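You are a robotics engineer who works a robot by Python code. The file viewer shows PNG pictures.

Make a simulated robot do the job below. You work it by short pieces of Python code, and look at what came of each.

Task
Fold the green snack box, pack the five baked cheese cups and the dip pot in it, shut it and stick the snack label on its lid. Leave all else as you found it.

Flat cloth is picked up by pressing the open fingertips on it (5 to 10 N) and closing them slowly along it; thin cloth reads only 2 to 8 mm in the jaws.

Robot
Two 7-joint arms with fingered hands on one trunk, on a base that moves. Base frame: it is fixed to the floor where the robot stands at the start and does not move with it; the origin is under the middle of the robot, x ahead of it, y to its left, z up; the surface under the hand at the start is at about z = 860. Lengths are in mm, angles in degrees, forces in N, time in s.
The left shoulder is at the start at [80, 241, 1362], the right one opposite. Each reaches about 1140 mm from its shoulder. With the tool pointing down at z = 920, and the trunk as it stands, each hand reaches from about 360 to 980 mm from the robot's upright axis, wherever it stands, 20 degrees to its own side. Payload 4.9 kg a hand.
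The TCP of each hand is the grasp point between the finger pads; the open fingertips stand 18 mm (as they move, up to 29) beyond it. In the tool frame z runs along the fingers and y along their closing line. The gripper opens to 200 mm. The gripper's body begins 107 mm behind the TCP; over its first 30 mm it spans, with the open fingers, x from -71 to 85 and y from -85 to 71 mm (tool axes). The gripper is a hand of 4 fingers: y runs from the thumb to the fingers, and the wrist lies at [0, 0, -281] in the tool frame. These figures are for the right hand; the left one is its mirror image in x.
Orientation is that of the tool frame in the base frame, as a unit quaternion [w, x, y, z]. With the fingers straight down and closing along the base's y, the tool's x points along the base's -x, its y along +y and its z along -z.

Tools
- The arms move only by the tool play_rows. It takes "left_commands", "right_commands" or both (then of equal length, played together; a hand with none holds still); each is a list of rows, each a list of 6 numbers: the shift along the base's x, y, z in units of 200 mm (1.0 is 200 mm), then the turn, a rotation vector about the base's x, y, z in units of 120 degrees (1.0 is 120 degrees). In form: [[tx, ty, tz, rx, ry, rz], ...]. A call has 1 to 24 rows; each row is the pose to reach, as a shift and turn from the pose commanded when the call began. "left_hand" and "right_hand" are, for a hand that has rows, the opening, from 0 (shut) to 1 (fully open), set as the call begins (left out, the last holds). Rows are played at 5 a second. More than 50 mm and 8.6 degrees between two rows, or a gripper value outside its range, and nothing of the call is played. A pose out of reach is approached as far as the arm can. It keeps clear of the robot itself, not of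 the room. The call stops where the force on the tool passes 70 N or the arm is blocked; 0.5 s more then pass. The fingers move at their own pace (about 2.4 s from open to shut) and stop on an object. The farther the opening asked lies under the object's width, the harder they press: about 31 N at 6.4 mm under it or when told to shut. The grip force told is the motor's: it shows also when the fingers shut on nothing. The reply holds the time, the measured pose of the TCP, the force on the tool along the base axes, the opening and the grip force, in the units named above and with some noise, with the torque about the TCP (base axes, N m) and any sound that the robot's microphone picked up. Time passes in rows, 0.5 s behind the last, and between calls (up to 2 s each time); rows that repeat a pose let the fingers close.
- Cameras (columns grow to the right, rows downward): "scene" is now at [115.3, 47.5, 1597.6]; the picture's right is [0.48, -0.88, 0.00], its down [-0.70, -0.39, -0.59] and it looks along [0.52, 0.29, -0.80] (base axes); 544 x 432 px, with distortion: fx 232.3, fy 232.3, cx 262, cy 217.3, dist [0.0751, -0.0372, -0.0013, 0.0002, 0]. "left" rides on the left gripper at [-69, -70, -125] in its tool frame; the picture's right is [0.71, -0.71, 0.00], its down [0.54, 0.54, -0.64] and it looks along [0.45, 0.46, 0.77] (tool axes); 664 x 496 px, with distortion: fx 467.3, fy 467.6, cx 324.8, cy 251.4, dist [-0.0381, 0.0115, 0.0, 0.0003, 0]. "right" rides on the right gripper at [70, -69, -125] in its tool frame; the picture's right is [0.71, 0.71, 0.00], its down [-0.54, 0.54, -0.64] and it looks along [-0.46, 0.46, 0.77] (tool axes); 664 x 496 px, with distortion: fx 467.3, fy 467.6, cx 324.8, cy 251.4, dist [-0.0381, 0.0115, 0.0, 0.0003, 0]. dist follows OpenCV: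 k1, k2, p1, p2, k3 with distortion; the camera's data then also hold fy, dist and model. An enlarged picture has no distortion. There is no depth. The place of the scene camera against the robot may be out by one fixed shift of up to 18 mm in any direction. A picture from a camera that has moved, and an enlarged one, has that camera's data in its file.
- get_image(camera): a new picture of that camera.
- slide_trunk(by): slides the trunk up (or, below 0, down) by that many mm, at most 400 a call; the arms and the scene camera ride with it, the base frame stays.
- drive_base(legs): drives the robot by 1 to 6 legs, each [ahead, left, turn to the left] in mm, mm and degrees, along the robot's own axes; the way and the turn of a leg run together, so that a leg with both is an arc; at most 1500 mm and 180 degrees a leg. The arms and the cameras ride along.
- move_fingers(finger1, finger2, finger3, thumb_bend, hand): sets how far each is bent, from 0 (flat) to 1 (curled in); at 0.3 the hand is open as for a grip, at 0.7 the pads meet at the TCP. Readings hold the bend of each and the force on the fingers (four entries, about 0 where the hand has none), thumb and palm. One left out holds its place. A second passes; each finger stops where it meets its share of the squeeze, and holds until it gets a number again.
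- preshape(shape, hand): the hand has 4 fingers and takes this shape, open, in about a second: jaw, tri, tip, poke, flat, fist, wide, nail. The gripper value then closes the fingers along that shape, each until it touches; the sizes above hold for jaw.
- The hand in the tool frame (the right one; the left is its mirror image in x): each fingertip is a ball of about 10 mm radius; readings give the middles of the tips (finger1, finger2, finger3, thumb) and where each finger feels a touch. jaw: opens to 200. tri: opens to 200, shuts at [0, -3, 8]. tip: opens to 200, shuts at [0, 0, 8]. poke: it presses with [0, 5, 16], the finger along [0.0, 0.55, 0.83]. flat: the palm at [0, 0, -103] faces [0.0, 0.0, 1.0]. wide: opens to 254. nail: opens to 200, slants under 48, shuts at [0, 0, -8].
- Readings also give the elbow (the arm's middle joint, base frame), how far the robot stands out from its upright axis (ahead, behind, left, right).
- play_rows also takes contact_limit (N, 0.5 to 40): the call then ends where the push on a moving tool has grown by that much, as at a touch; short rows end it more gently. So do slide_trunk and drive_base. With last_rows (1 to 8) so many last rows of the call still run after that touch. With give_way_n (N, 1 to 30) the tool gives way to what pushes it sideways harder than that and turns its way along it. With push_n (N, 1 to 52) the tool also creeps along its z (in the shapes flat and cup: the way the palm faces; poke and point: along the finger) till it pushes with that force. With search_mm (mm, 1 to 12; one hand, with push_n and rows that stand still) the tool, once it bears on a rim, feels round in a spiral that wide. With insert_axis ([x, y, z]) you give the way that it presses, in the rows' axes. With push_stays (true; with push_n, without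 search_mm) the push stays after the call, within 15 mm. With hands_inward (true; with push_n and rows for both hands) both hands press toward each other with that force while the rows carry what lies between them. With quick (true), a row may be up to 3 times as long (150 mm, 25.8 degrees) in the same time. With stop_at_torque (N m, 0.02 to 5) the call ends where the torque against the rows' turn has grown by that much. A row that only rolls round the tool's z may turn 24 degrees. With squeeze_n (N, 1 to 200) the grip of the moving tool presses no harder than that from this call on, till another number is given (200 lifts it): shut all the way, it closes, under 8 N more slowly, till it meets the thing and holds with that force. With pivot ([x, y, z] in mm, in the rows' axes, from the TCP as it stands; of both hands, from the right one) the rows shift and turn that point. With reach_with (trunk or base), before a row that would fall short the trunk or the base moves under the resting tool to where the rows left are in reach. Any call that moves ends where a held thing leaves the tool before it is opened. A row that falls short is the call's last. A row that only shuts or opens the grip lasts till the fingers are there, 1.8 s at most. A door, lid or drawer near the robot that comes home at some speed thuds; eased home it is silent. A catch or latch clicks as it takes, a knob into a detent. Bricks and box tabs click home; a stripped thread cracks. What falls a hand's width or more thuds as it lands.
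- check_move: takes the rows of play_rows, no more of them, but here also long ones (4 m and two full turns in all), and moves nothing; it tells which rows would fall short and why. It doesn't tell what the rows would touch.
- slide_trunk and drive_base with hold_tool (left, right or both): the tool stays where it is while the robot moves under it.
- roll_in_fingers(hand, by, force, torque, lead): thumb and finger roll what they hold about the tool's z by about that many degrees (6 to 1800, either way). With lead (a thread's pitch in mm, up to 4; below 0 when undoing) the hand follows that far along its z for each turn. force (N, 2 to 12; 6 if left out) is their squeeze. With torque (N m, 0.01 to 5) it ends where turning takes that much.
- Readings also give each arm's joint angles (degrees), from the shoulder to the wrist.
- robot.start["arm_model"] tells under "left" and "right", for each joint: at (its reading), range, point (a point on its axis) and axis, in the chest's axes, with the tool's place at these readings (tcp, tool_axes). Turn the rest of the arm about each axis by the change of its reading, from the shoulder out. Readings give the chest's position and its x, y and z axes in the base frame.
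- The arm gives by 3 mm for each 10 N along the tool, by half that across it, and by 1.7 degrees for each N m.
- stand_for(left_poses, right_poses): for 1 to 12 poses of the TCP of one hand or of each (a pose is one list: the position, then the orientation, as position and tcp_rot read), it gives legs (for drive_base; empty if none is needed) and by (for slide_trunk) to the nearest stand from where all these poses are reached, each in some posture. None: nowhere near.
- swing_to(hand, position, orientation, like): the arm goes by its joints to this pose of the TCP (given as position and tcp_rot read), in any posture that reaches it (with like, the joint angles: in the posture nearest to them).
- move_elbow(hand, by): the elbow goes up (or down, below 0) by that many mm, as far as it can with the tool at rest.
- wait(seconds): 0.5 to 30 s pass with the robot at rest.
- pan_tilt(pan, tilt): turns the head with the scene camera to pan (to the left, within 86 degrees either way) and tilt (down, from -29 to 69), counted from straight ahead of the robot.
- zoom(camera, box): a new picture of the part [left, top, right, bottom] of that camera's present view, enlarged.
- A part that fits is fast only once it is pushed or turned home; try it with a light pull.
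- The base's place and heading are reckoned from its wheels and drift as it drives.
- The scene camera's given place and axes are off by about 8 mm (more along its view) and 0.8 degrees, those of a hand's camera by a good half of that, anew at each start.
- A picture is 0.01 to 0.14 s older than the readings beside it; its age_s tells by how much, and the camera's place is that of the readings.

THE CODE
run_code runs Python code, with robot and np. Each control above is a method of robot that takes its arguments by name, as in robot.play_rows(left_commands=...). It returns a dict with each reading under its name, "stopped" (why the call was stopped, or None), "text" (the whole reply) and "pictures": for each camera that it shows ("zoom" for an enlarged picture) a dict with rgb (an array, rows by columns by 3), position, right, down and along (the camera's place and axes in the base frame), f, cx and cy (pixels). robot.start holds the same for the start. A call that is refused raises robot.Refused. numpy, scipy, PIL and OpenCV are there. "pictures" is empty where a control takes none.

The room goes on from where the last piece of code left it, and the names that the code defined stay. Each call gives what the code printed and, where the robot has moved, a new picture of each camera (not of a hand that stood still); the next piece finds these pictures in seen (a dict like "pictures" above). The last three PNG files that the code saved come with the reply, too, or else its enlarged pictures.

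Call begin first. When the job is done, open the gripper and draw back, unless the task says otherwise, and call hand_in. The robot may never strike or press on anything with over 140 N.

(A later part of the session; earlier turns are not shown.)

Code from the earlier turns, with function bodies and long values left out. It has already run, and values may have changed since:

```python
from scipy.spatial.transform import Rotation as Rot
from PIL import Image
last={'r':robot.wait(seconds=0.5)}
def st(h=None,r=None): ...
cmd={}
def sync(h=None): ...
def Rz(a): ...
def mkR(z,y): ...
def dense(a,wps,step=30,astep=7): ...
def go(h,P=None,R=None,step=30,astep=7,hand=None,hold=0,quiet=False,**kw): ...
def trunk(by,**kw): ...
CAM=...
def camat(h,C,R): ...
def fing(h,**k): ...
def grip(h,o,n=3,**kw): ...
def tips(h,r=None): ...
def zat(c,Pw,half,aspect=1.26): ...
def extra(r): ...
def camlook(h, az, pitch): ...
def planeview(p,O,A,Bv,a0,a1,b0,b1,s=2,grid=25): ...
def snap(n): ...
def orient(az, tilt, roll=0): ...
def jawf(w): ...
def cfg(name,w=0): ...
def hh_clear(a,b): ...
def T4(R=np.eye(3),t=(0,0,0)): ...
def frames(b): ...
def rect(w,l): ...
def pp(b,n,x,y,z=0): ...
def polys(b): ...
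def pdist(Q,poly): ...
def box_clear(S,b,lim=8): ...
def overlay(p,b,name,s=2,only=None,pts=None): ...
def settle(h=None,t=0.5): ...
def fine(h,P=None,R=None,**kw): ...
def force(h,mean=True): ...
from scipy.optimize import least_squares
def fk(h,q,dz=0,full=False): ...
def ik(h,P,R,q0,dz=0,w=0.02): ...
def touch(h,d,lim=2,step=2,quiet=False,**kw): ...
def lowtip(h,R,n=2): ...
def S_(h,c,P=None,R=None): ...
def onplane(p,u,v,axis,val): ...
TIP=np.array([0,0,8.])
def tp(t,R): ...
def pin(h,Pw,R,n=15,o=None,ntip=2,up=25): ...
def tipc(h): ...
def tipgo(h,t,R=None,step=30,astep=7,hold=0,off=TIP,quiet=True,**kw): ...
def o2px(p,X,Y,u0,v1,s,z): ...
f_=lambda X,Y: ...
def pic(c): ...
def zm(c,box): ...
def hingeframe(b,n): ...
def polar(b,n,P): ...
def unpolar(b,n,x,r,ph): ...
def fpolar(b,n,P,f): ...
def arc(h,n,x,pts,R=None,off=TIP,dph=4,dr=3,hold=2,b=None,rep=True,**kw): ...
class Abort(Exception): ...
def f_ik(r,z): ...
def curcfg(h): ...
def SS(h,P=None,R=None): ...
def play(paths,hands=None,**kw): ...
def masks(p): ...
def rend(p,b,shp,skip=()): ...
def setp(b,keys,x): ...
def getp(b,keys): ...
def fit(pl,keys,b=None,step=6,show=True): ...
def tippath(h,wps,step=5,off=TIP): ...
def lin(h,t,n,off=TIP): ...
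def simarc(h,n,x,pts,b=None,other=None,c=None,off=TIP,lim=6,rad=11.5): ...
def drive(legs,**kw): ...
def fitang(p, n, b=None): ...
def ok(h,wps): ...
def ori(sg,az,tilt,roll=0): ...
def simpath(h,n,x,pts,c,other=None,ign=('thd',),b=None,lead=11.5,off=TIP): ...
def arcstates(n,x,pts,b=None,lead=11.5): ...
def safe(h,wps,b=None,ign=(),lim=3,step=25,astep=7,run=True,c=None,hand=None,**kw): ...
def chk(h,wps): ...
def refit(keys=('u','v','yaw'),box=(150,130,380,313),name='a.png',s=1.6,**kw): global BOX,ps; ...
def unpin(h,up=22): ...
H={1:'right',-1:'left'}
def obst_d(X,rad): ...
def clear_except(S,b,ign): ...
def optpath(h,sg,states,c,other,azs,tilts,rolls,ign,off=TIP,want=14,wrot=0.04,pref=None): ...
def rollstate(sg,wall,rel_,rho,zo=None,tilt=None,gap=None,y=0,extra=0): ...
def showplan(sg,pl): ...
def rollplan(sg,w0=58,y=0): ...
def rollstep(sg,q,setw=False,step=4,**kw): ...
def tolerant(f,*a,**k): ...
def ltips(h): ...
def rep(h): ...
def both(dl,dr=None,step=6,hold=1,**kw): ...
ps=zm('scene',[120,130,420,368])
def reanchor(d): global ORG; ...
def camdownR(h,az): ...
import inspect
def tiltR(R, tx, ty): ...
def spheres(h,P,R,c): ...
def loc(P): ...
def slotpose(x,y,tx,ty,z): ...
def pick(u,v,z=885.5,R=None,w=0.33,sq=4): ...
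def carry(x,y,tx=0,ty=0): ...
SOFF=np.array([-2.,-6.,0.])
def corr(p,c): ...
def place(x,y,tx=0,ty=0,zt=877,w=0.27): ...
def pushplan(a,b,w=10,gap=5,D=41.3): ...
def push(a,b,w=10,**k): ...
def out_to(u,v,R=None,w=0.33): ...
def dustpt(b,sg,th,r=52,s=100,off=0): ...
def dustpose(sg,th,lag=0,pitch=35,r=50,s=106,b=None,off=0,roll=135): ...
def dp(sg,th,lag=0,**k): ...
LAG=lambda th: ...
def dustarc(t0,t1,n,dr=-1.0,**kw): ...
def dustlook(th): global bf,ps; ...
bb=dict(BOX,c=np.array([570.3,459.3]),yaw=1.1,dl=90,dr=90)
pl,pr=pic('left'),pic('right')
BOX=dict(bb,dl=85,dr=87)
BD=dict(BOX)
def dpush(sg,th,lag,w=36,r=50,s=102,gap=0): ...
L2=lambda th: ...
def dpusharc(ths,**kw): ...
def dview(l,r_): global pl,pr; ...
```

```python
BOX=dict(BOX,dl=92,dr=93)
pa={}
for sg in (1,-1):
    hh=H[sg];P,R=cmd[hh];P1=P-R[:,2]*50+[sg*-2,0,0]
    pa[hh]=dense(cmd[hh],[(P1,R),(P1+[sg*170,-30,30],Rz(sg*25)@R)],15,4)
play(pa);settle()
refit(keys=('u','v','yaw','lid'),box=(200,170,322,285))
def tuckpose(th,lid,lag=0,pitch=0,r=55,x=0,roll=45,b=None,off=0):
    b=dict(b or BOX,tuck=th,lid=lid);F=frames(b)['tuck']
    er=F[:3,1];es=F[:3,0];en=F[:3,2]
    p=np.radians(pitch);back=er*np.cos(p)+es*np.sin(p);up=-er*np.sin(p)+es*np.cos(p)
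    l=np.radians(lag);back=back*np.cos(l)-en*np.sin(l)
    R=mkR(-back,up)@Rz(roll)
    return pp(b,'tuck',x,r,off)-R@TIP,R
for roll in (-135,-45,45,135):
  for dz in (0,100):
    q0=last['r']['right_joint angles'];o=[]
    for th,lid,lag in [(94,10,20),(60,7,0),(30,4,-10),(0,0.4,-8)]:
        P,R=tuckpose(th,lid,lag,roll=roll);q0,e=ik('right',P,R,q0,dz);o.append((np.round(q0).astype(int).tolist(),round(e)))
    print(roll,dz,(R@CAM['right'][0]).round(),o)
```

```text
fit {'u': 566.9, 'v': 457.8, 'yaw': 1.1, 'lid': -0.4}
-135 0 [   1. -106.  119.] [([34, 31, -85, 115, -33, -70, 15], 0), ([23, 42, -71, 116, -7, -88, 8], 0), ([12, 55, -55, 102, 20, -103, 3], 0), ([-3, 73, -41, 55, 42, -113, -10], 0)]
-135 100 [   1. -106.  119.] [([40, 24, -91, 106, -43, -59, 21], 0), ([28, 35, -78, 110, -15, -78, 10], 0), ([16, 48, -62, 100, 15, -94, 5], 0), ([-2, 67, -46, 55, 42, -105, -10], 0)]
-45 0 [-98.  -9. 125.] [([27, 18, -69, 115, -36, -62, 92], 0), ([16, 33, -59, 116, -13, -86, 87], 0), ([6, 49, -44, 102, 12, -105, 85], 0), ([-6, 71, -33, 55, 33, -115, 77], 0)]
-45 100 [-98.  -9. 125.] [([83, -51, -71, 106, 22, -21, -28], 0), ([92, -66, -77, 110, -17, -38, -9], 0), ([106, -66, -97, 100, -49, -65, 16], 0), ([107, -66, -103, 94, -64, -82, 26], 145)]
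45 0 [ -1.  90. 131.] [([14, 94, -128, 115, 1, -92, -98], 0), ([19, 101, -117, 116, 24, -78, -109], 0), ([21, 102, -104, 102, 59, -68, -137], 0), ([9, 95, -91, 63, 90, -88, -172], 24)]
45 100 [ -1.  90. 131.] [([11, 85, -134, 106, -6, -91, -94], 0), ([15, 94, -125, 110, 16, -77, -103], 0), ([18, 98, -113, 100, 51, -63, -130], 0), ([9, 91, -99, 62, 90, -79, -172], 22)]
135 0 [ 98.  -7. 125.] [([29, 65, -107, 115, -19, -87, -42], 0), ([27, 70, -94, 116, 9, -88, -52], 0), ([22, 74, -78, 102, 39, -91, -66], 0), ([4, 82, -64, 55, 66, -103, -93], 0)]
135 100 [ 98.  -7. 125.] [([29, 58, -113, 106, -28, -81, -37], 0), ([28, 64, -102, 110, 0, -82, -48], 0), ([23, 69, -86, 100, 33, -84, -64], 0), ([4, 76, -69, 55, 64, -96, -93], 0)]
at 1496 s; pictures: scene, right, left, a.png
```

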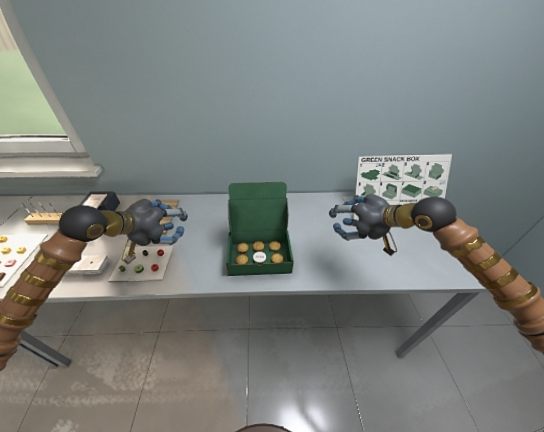

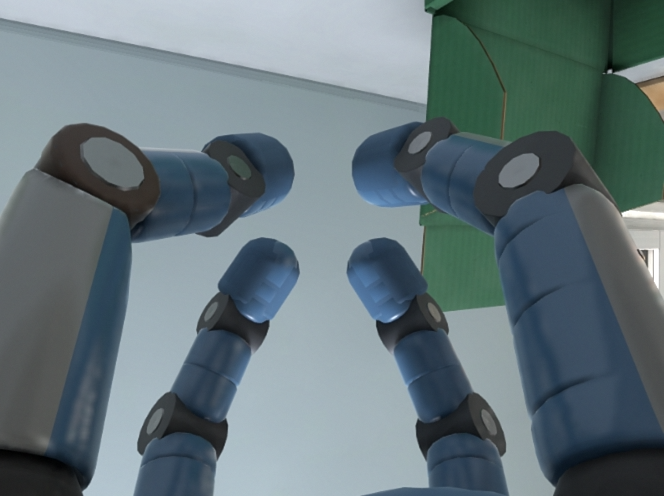

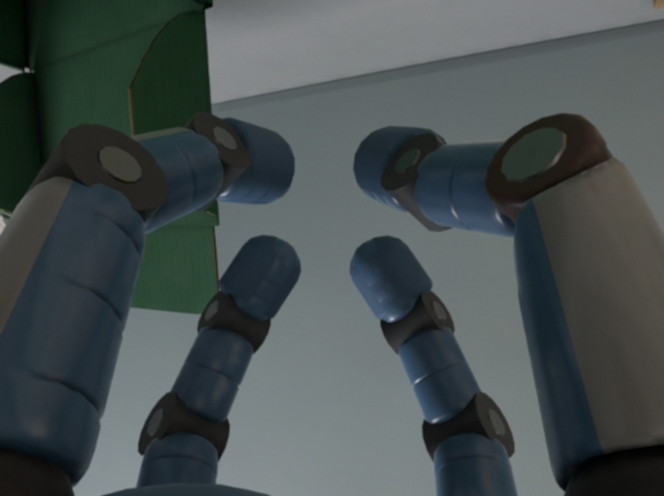

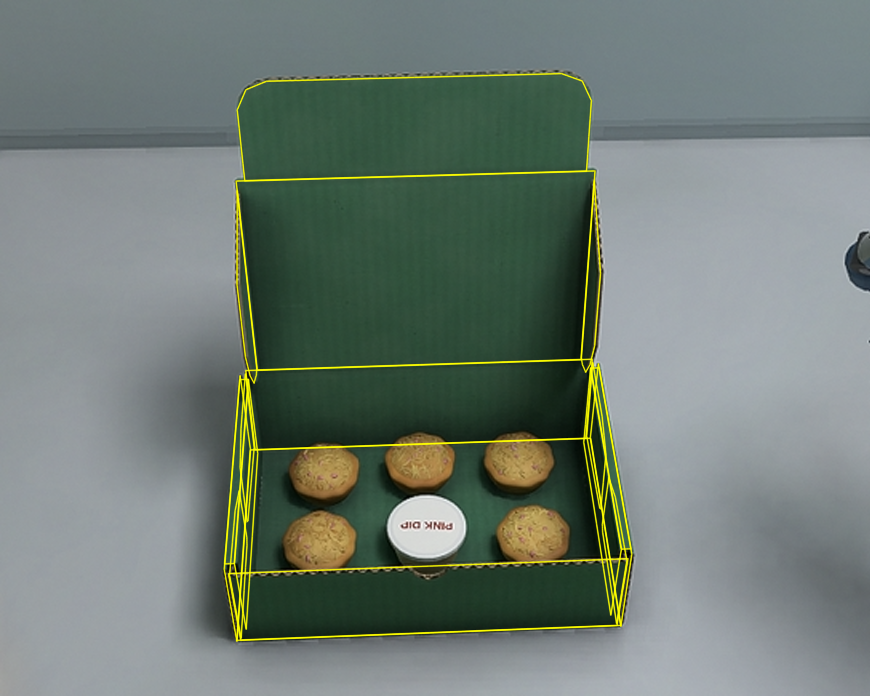

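```python
SOFF[:]=[1.4,-4.5,0];BOX['c']=np.array([570.3,459.3]);BOX['lid']=0.2
trunk(80)
h='right'
P,R=tuckpose(0,BOX['lid'],-6,roll=135)
safe(h,[(cmd[h][0]+[0,0,100],None),([760,470,1260],None),([700,520,1260],R),(P-R[:,2]*55,R)],hand=0.25,step=30,lim=10)
fine(h)
pr=pic('right');overlay(pr,BOX,'a.png',s=1.5);pass
```

```text
right P [ 571.5  564.4 1216.6] z [-0.0, 0.03, -1.0] y [-0.69, -0.72, -0.02] F [-0.7 -0.   0. ] w 50.5 g 0.1 J [7.0, 89.7, -84.9, 55.5, 85.6, -92.8, -90.5] elb [ 840.8  233.8 1473.3]
at 1505 s; pictures: scene, right, left, a.png
```

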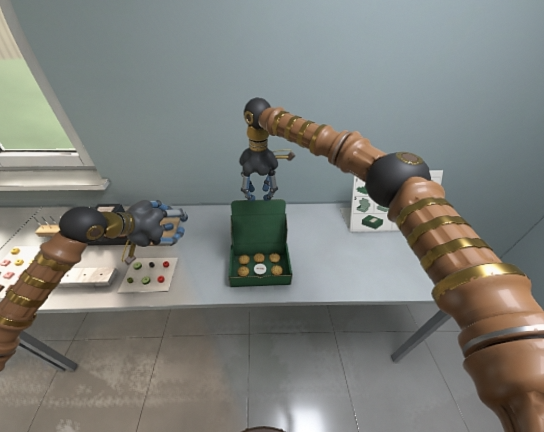

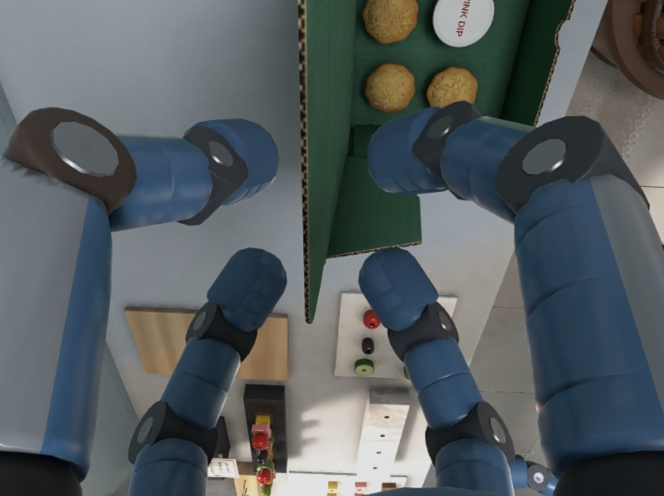

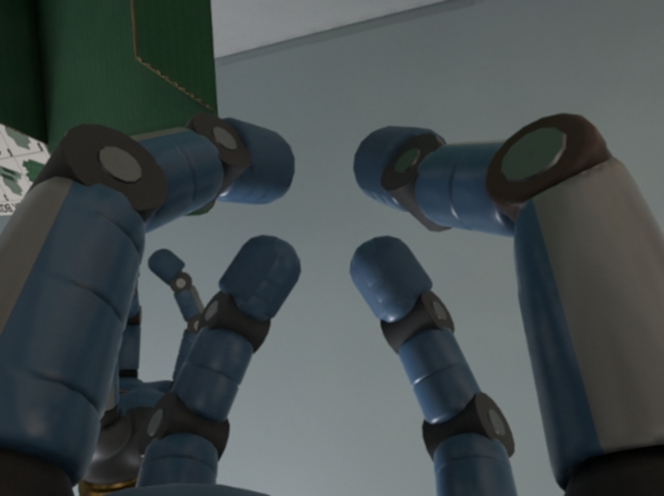

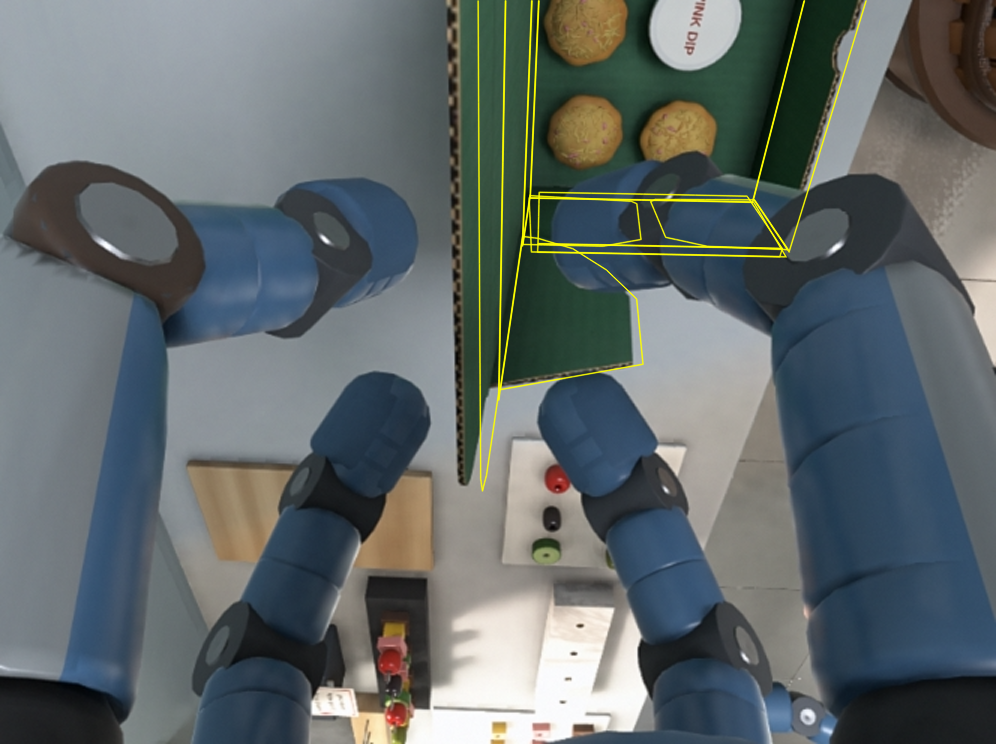

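```python
BOX['c']=np.array([570.3,462.3]);BOX['lid']=-0.8;BD=dict(BOX)
P,R=tuckpose(0,BOX['lid'],-5,roll=135,r=54)
go(h,P-R[:,2]*40,R,quiet=True);go(h,P,R,step=10,hold=1,quiet=True);fine(h)
print(last['r']['right_finger forces'])
tolerant(grip,h,0,n=10,squeeze_n=18);settle();st(h);print(last['r']['right_finger forces'])
TL=lambda th: float(np.interp(th,[0,15,45,70,94],[-5,-11,-10,0,14]))
AL=lambda th: float(np.interp(th,[0,94],[-0.8,9]))
def tuckarc(t0,t1,n):
    w=[tuckpose(t,AL(t),TL(t),roll=135,r=54-0.7*min(1,t/10),b=BD) for t in np.linspace(t0,t1,n+1)[1:]]
    play({h:w+[w[-1]]});settle();st(h);print(last['r']['right_finger forces'])
def tlook(th,lid,box=(200,165,322,295)):
    global ps,bf,pr,pl
    ps=zm('scene',box);bf=fit(ps,['u','v','yaw'],dict(BOX,tuck=th,lid=lid));overlay(ps,bf,'a.png',s=1.6)
    pr=pic('right');overlay(pr,dict(BOX,tuck=th,lid=lid),'b.png',s=1.3)
tuckarc(0,35,12);tlook(35,AL(35))
```

```text
right P [ 567.9  571.3 1160.2] z [0.0, -0.01, -1.0] y [-0.7, -0.72, 0.01] F [-0.8 -0.2 -0.4] w 50.5 g 0.0 J [3.8, 85.7, -85.1, 48.4, 83.8, -91.1, -94.0] elb [ 814.8  232.6 1443. ]
[0.0, 0.0, 0.0, 0.0, 0.1, 0.0]
right P [ 567.5  571.2 1159.8] z [0.0, -0.01, -1.0] y [-0.7, -0.72, 0.01] F [-0.3 -0.8 -0.2] w 6.3 g 18.2 J [3.7, 85.6, -85.1, 48.3, 83.8, -91.1, -94.0] elb [ 814.8  232.6 1443. ]
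[19.7, 15.7, 16.1, 0.0, 17.0, 0.0]
right P [ 568.6  519.4 1150. ] z [-0.01, 0.67, -0.74] y [-0.7, -0.53, -0.47] F [-0.5 -0.5 -0.5] w 5.5 g 17.8 J [23.5, 85.5, -100.0, 103.4, 40.1, -74.9, -48.1] elb [ 964.8  201.7 1426.1]
[28.0, 0.1, 17.6, 0.1, 19.6, 0.0]
fit {'u': 570.3, 'v': 481.8, 'yaw': 1.1}
at 1517 s; pictures: scene, right, a.png, b.png
```

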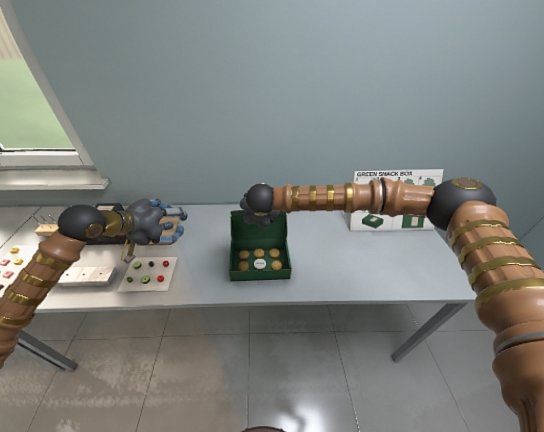

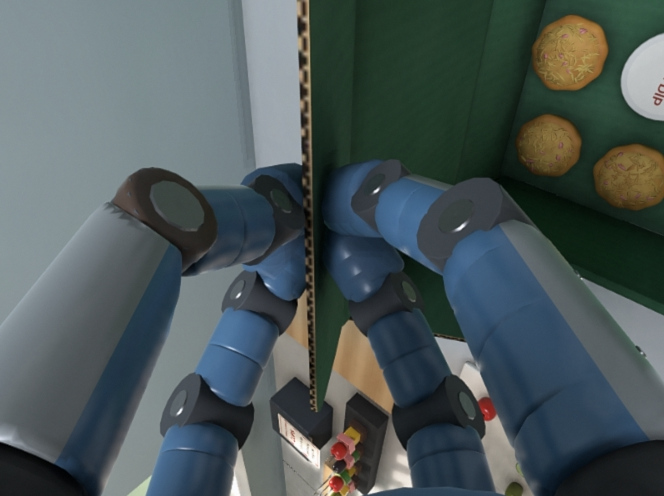

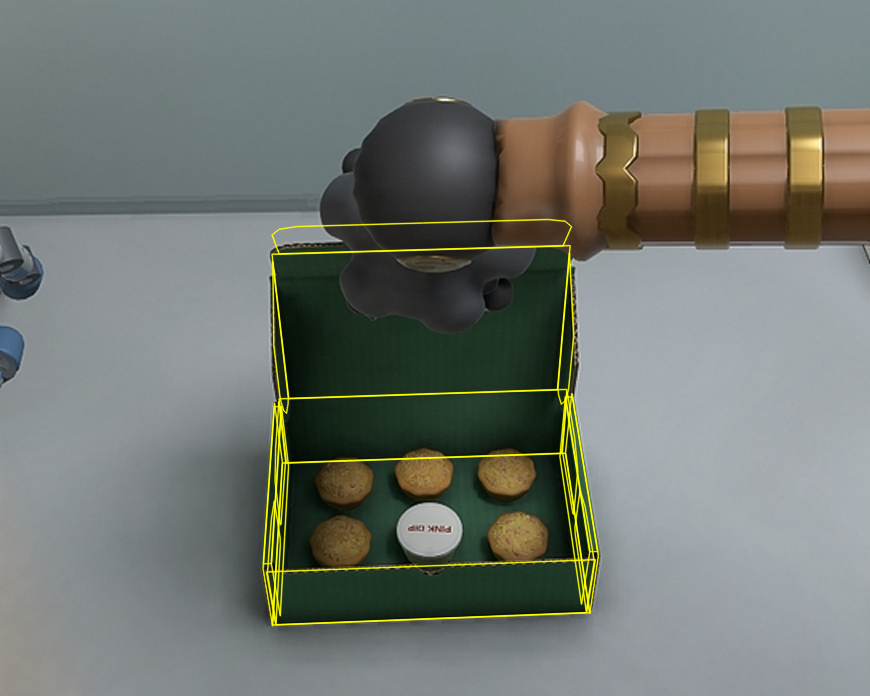

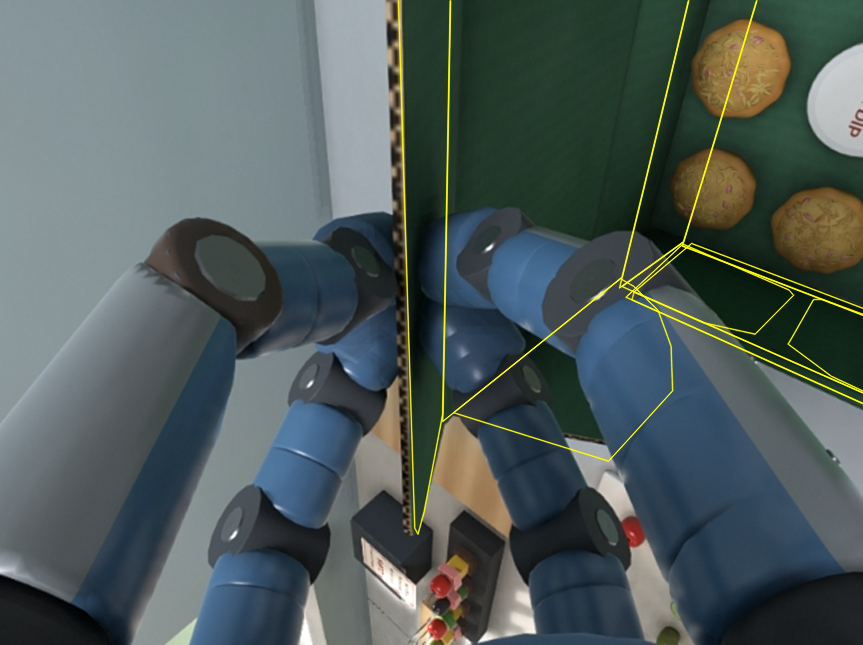

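```python
def solve_angles(b,r=54):
    t=tips(h).mean(0)
    f=lambda x:(pp(dict(b,lid=x[0],tuck=x[1]),'tuck',0,r,0)-t)[1:]
    s=least_squares(f,[b['lid']+5,max(b['tuck'],20)]);return s.x
b1=dict(bf);b1['c']=np.array([570.3,484.]);a=solve_angles(b1);print(a);b1.update(lid=a[0],tuck=a[1])
pl=pic('left')
overlay(ps,b1,'a.png',s=1.6);overlay(pr,b1,'b.png',s=1.3);overlay(pl,b1,'c.png',s=1.3);pass
```

```text
[12.5 22.1]
at 1517 s; pictures: a.png, b.png, c.png
```

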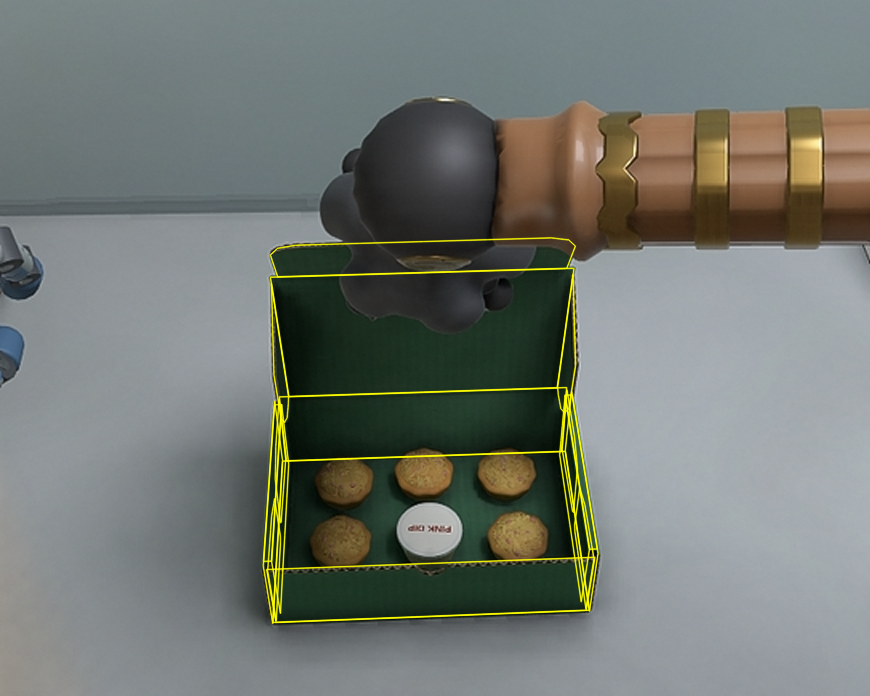

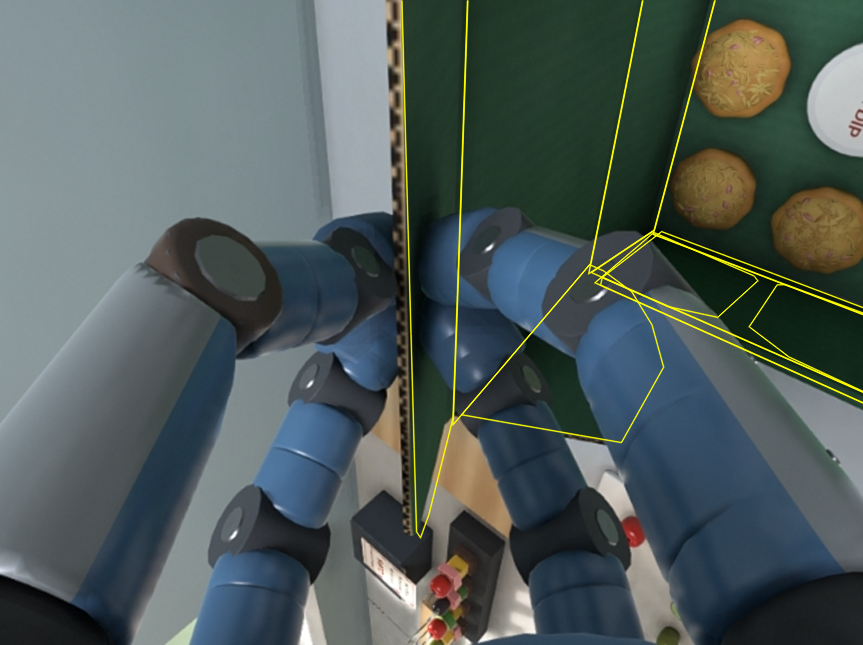

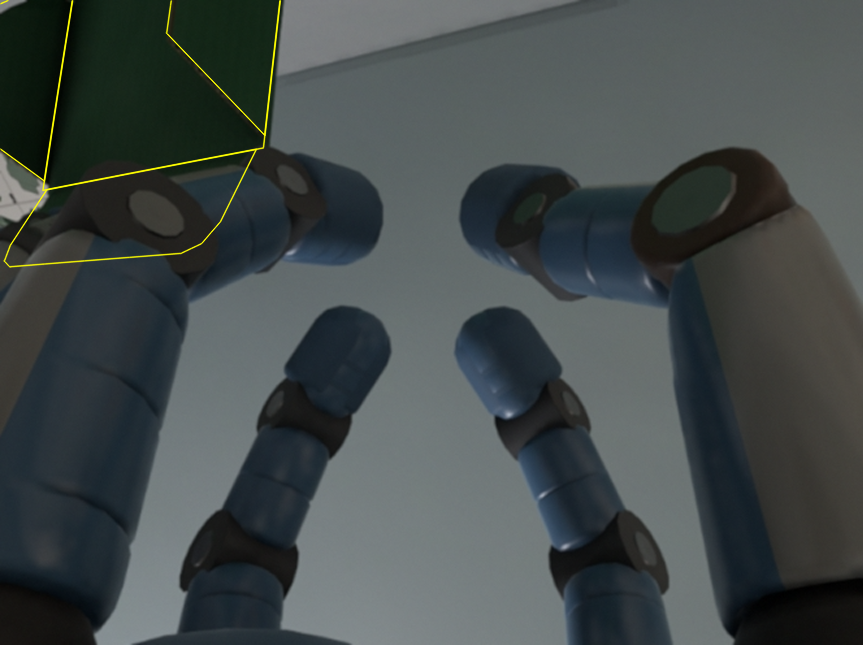

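```python
BOX=dict(b1,c=np.array([570.3,483.3]),lid=11.5);t=tips(h).mean(0)
s=least_squares(lambda x:(pp(dict(BOX,tuck=x[0]),'tuck',0,x[1],0)-t)[1:],[25,52]);print(s.x, loc(t));th0,r0=s.x
BOX['tuck']=th0;BD=dict(BOX)
P,R=tuckpose(th0,11.5,-11,roll=135,r=r0,b=BD);dP=cmd[h][0]-P;print(dP,np.degrees(Rot.from_matrix(cmd[h][1]@R.T).as_rotvec()))
TL=lambda th: float(np.interp(th,[th0,45,70,94],[-11,-2,5,14]))
AL=lambda th: float(np.interp(th,[th0,94],[11.5,17]))
def tuckarc(t0,t1,n):
    w=[tuckpose(t,AL(t),TL(t),roll=135,r=r0-1,b=BD) for t in np.linspace(t0,t1,n+1)[1:]]
    play({h:w+[w[-1]]});settle();st(h);print(last['r']['right_finger forces'])
tuckarc(th0,60,12);tlook(60,AL(60))
```

```text
[25.1 54.8] [ -1.   41.2 282.7]
[-0.5  2.8 -0.9] [ 0.5  0.  -0. ]
right P [ 568.8  485.4 1122.1] z [-0.02, 0.92, -0.39] y [-0.7, -0.29, -0.65] F [ 1.2 -1.8  5.5] w 5.6 g 17.7 J [24.2, 77.9, -113.4, 111.9, 0.9, -83.5, -29.6] elb [ 965.6  193.4 1366. ]
[26.8, 16.8, 21.7, 0.0, 21.2, 0.1]
fit {'u': 570.3, 'v': 480.3, 'yaw': 1.1}
at 1521 s; pictures: scene, right, a.png, b.png
```

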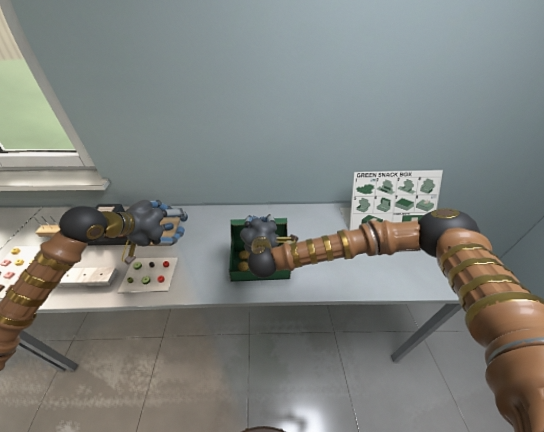

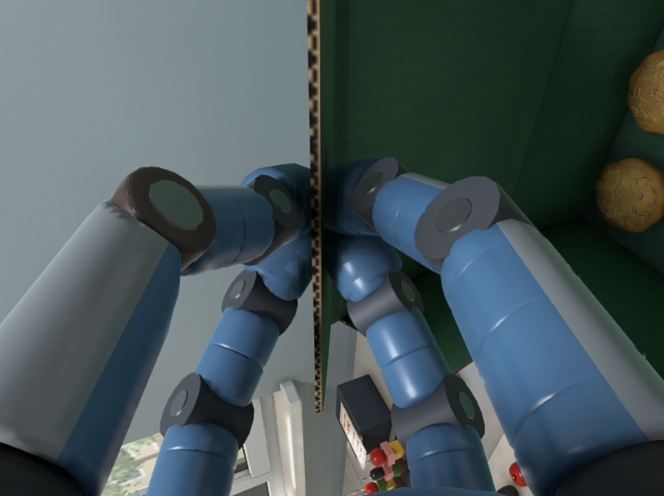

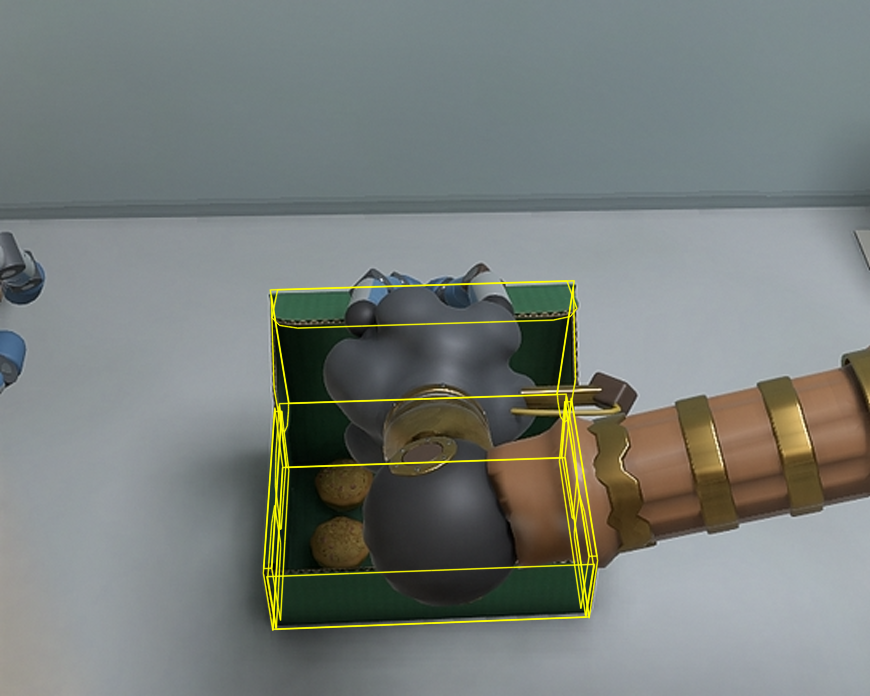

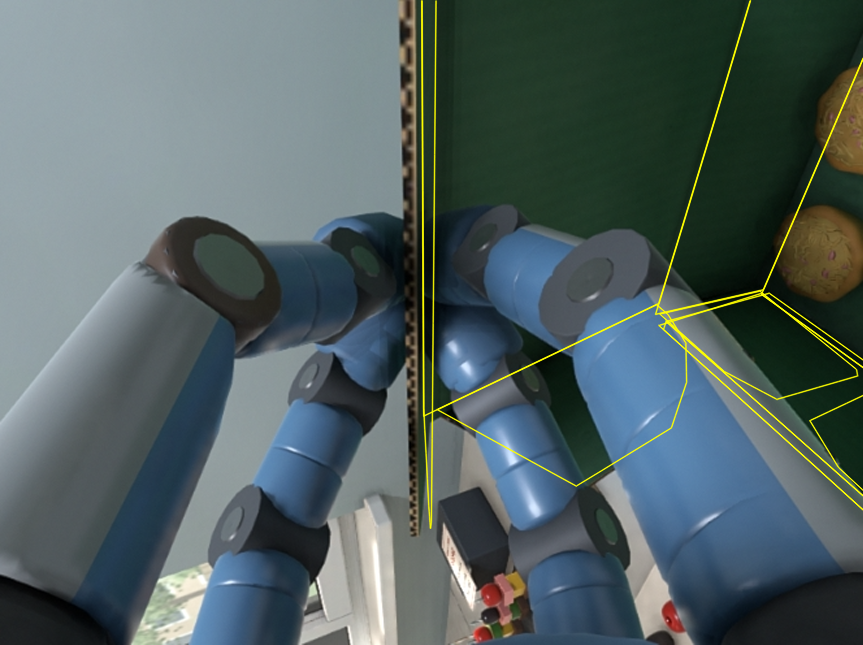

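```python
tuckarc(60,94,12);tlook(90,AL(94))
pl=pic('left');overlay(pl,dict(BOX,tuck=90,lid=17),'c.png',s=1.3);pass
```

```text
right P [ 569.1  476.4 1084.4] z [-0.02, 1.0, 0.04] y [-0.72, 0.02, -0.7] F [ 0.8 -0.5  5.6] w 6.2 g 18.1 J [19.3, 69.6, -126.5, 100.5, -31.7, -93.3, -15.4] elb [ 929.9  178.7 1293.1]
[25.0, 19.1, 21.9, 0.0, 24.2, 0.1]
fit {'u': 569.9, 'v': 479.6, 'yaw': 0.8}
at 1525 s; pictures: scene, right, a.png, b.png, c.png
```

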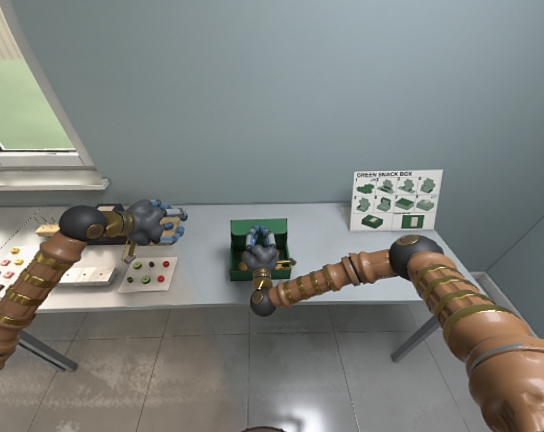

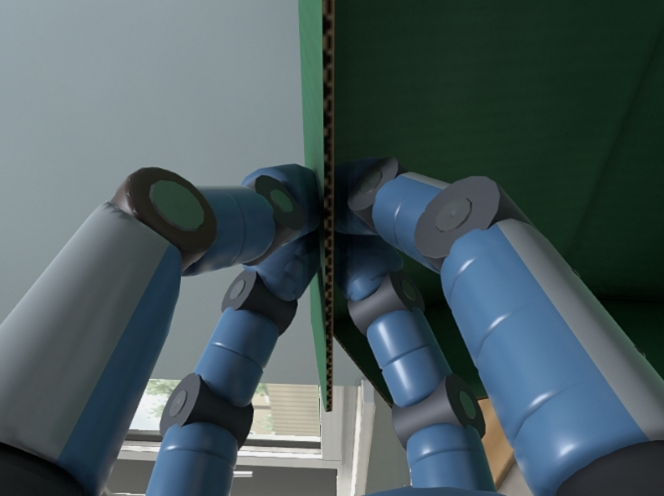

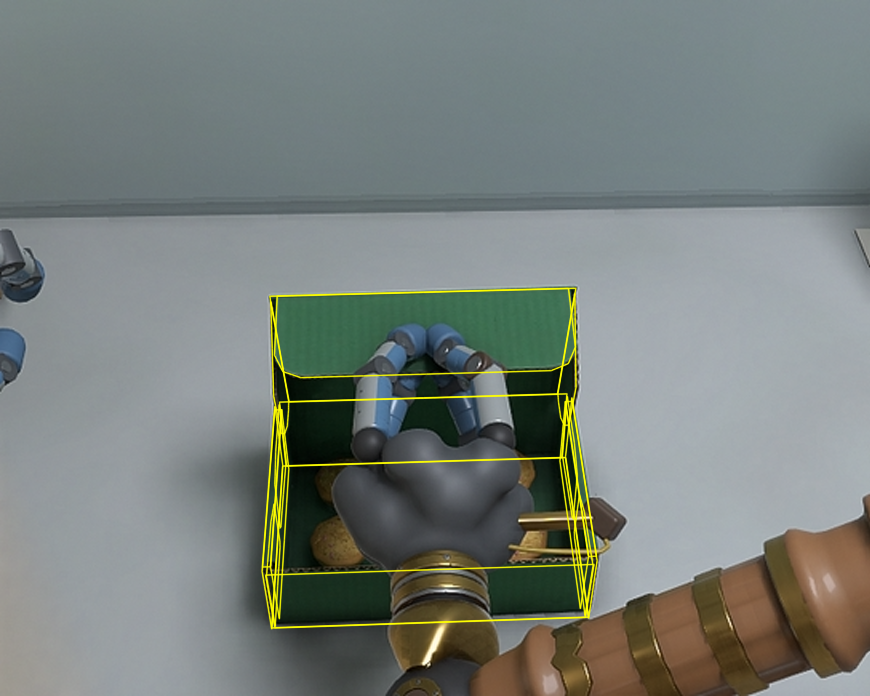

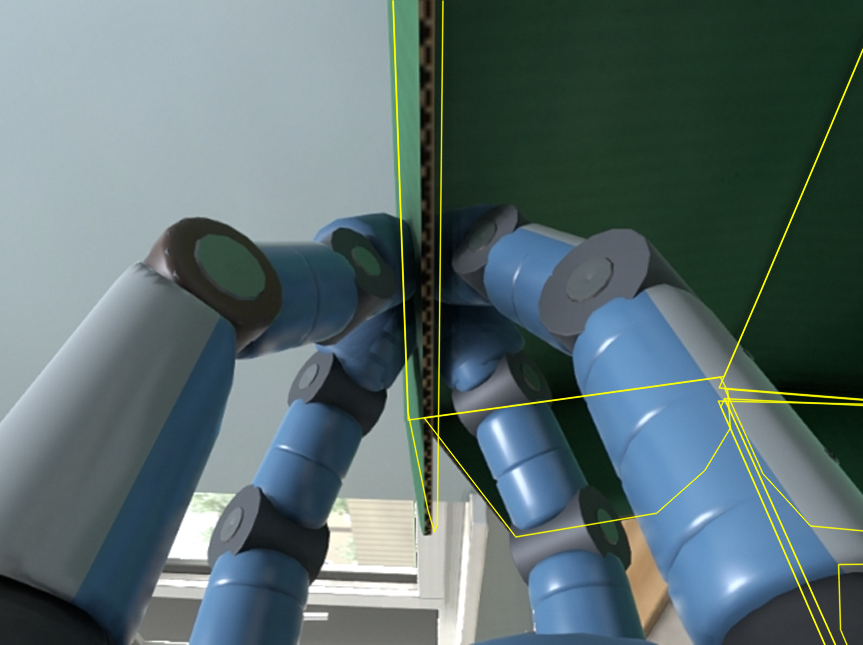

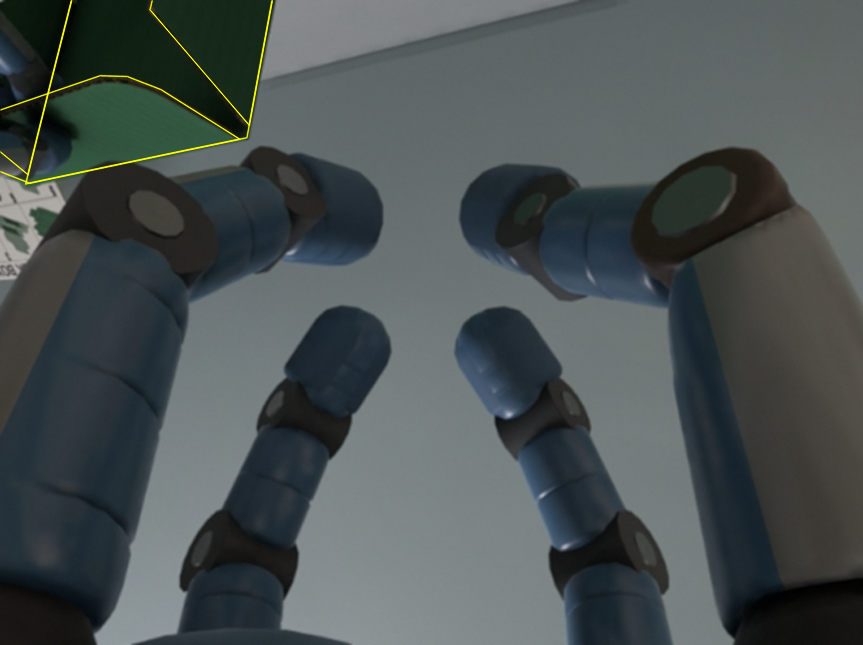

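```python
trunk(-100,hold_tool='both');st()
def tl_arc(states,n=4):
    w=[]
    for a,b in zip(states[:-1],states[1:]):
        for f in np.linspace(0,1,n+1)[1:]:
            th,al,lg=np.array(a)*(1-f)+np.array(b)*f;w.append(tuckpose(th,al,lg,roll=135,r=r0-1,b=BD))
    ok(h,w);play({h:w+[w[-1]]});settle();st(h);print(last['r']['right_finger forces'])
tl_arc([(94,17,14),(80,25,12),(70,36,12)],5);tlook(68,36)
pl=pic('left');overlay(pl,dict(BOX,tuck=68,lid=36),'c.png',s=1.3);pass
```

```text
left P [ 284.9  429.6 1192.2] z [0.37, 0.68, -0.63] y [0.83, 0.06, 0.55] F [ 0.3 -0.1  0.1] w 36.0 g 0.1 J [75.6, 59.8, -70.4, 128.0, 61.8, -73.4, -30.3] elb [ -39.5  -38.5 1159.4]
right P [ 569.2  475.7 1084. ] z [-0.02, 1.0, 0.04] y [-0.72, 0.02, -0.7] F [-0.8 -1.1  5.6] w 6.2 g 18.3 J [21.9, 76.8, -121.2, 111.2, -26.1, -95.0, -21.6] elb [ 951.7  188.4 1251.2]
right P [ 570.1  430.1 1067.5] z [-0.03, 1.0, -0.01] y [-0.71, -0.03, -0.71] F [-3.4 -1.8  5.7] w 6.4 g 18.2 J [22.9, 75.0, -122.9, 116.7, -26.0, -99.0, -23.8] elb [ 955.8  184.1 1236.5]
[24.3, 20.9, 25.1, 0.0, 20.7, 0.0]
fit {'u': 570.7, 'v': 482.6, 'yaw': 1.7}
at 1530 s; pictures: scene, right, a.png, b.png, c.png
```

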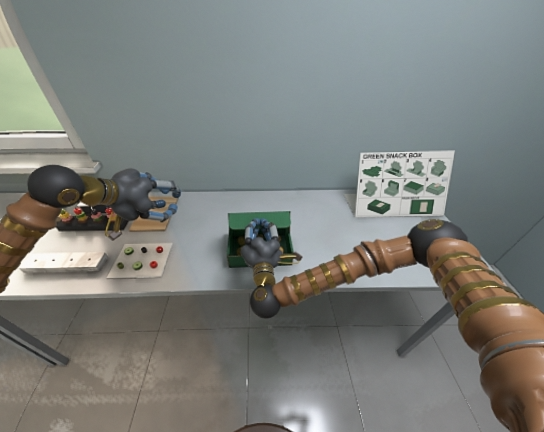

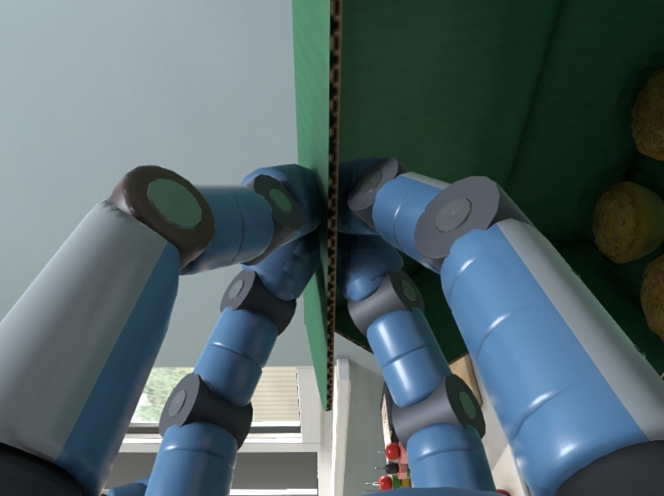

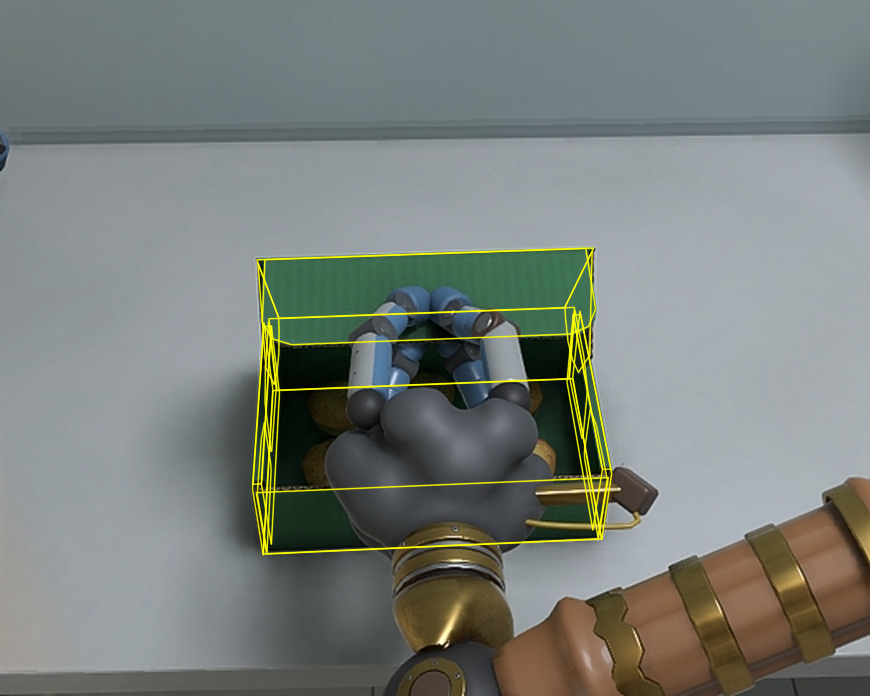

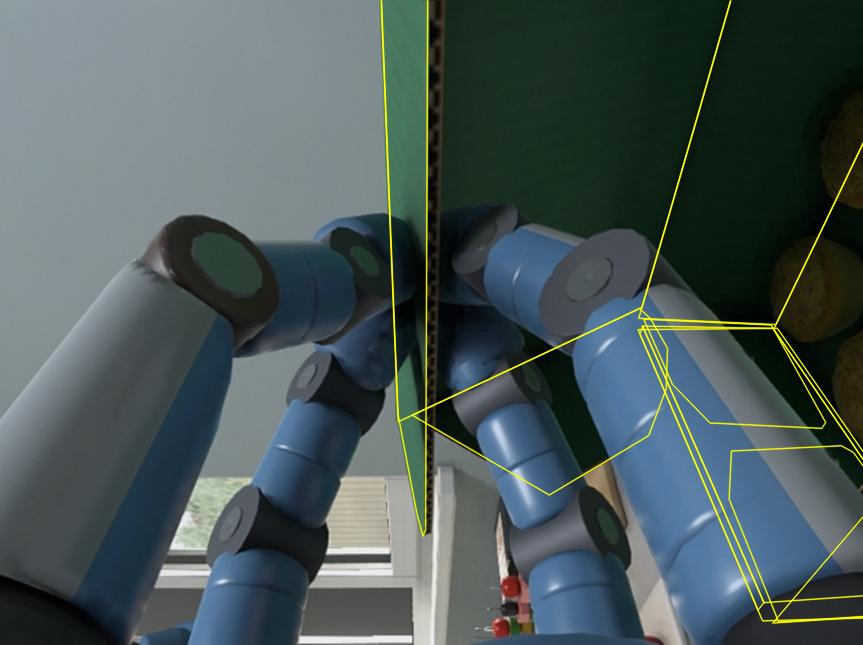

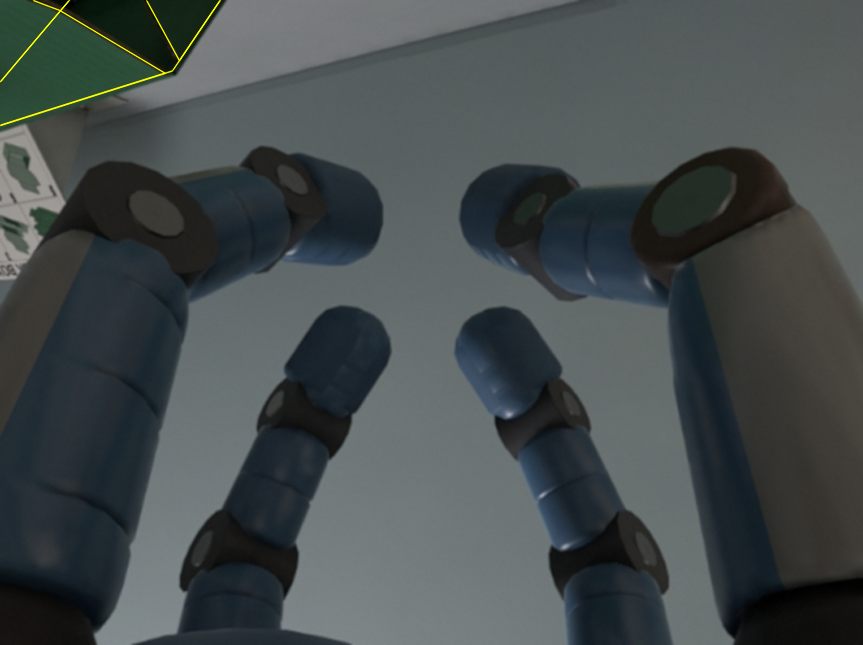

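```python
za=zat('scene',pp(BOX,'base',-115,45,85),11);zb=zat('scene',pp(BOX,'base',115,45,85),11)
Image.fromarray(np.hstack([za['rgb'],zb['rgb']])).save('a.png')
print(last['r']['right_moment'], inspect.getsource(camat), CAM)
```

```text
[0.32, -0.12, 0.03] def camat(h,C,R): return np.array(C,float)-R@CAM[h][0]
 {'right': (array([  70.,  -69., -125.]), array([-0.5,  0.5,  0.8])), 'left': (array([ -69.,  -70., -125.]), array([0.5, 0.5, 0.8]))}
at 1530 s; pictures: a.png
```

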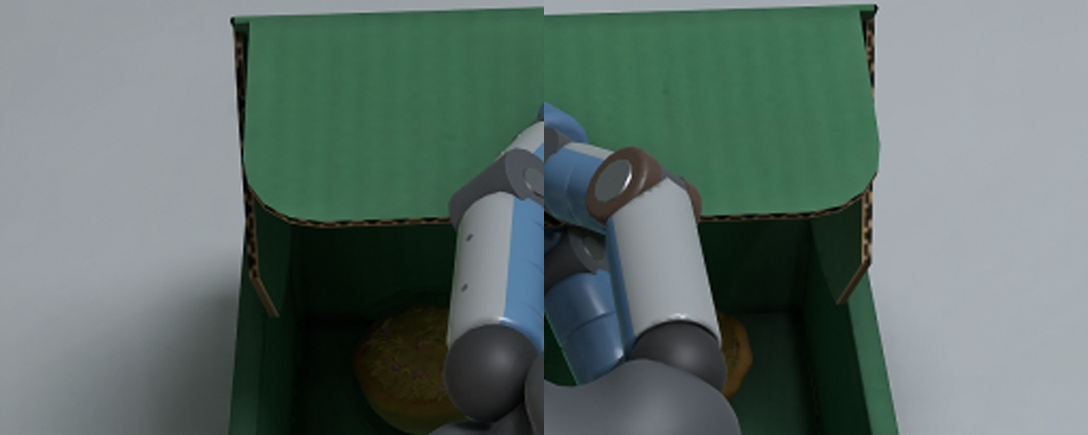

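```python
for th,al,lg in [(64,48,14),(60,60,18)]:
    P,R=tuckpose(th,al,lg,roll=135,r=r0-1,b=BD)
    print(box_clear(spheres(h,P,R,curcfg(h)),dict(BOX,tuck=th,lid=al),40),ik(h,P,R,last['r']['right_joint angles']))
tolerant(grip,h,0,n=2,squeeze_n=10)
tl_arc([(70,36,12),(64,48,14),(60,60,18)],5);tlook(58,60)
za=zat('scene',pp(BOX,'base',-115,10,85),14);zb=zat('scene',pp(BOX,'base',115,10,85),14)
Image.fromarray(np.hstack([za['rgb'],zb['rgb']])).save('c.png')
```

```text
{'tuck': (-7.8, 'f2d')} (array([  21.1,   71.8, -127.2,  114.1,  -32.2, -103. ,  -21.7]), np.float64(0.0011358710744737558))
{'front': (38.9, 'f1m'), 'lid': (39.5, 'f3d'), 'tuck': (-9.1, 'f2d')} (array([  19.3,   68.4, -131.5,  109.8,  -38.3, -106.4,  -18.8]), np.float64(0.0022474120353898667))
right P [ 572.   383.6 1008. ] z [-0.02, 0.99, 0.13] y [-0.71, 0.08, -0.7] F [-0.5 -1.8  3.4] w 6.1 g 9.5 J [29.3, 57.7, -125.4, 110.5, -50.5, -96.2, -30.0] elb [ 971.7  111.9 1112.7]
[15.2, 13.3, 18.1, 0.0, 12.3, 0.0]
fit {'u': 571.4, 'v': 484.8, 'yaw': 2.0}
at 1534 s; pictures: scene, right, a.png, b.png, c.png
```

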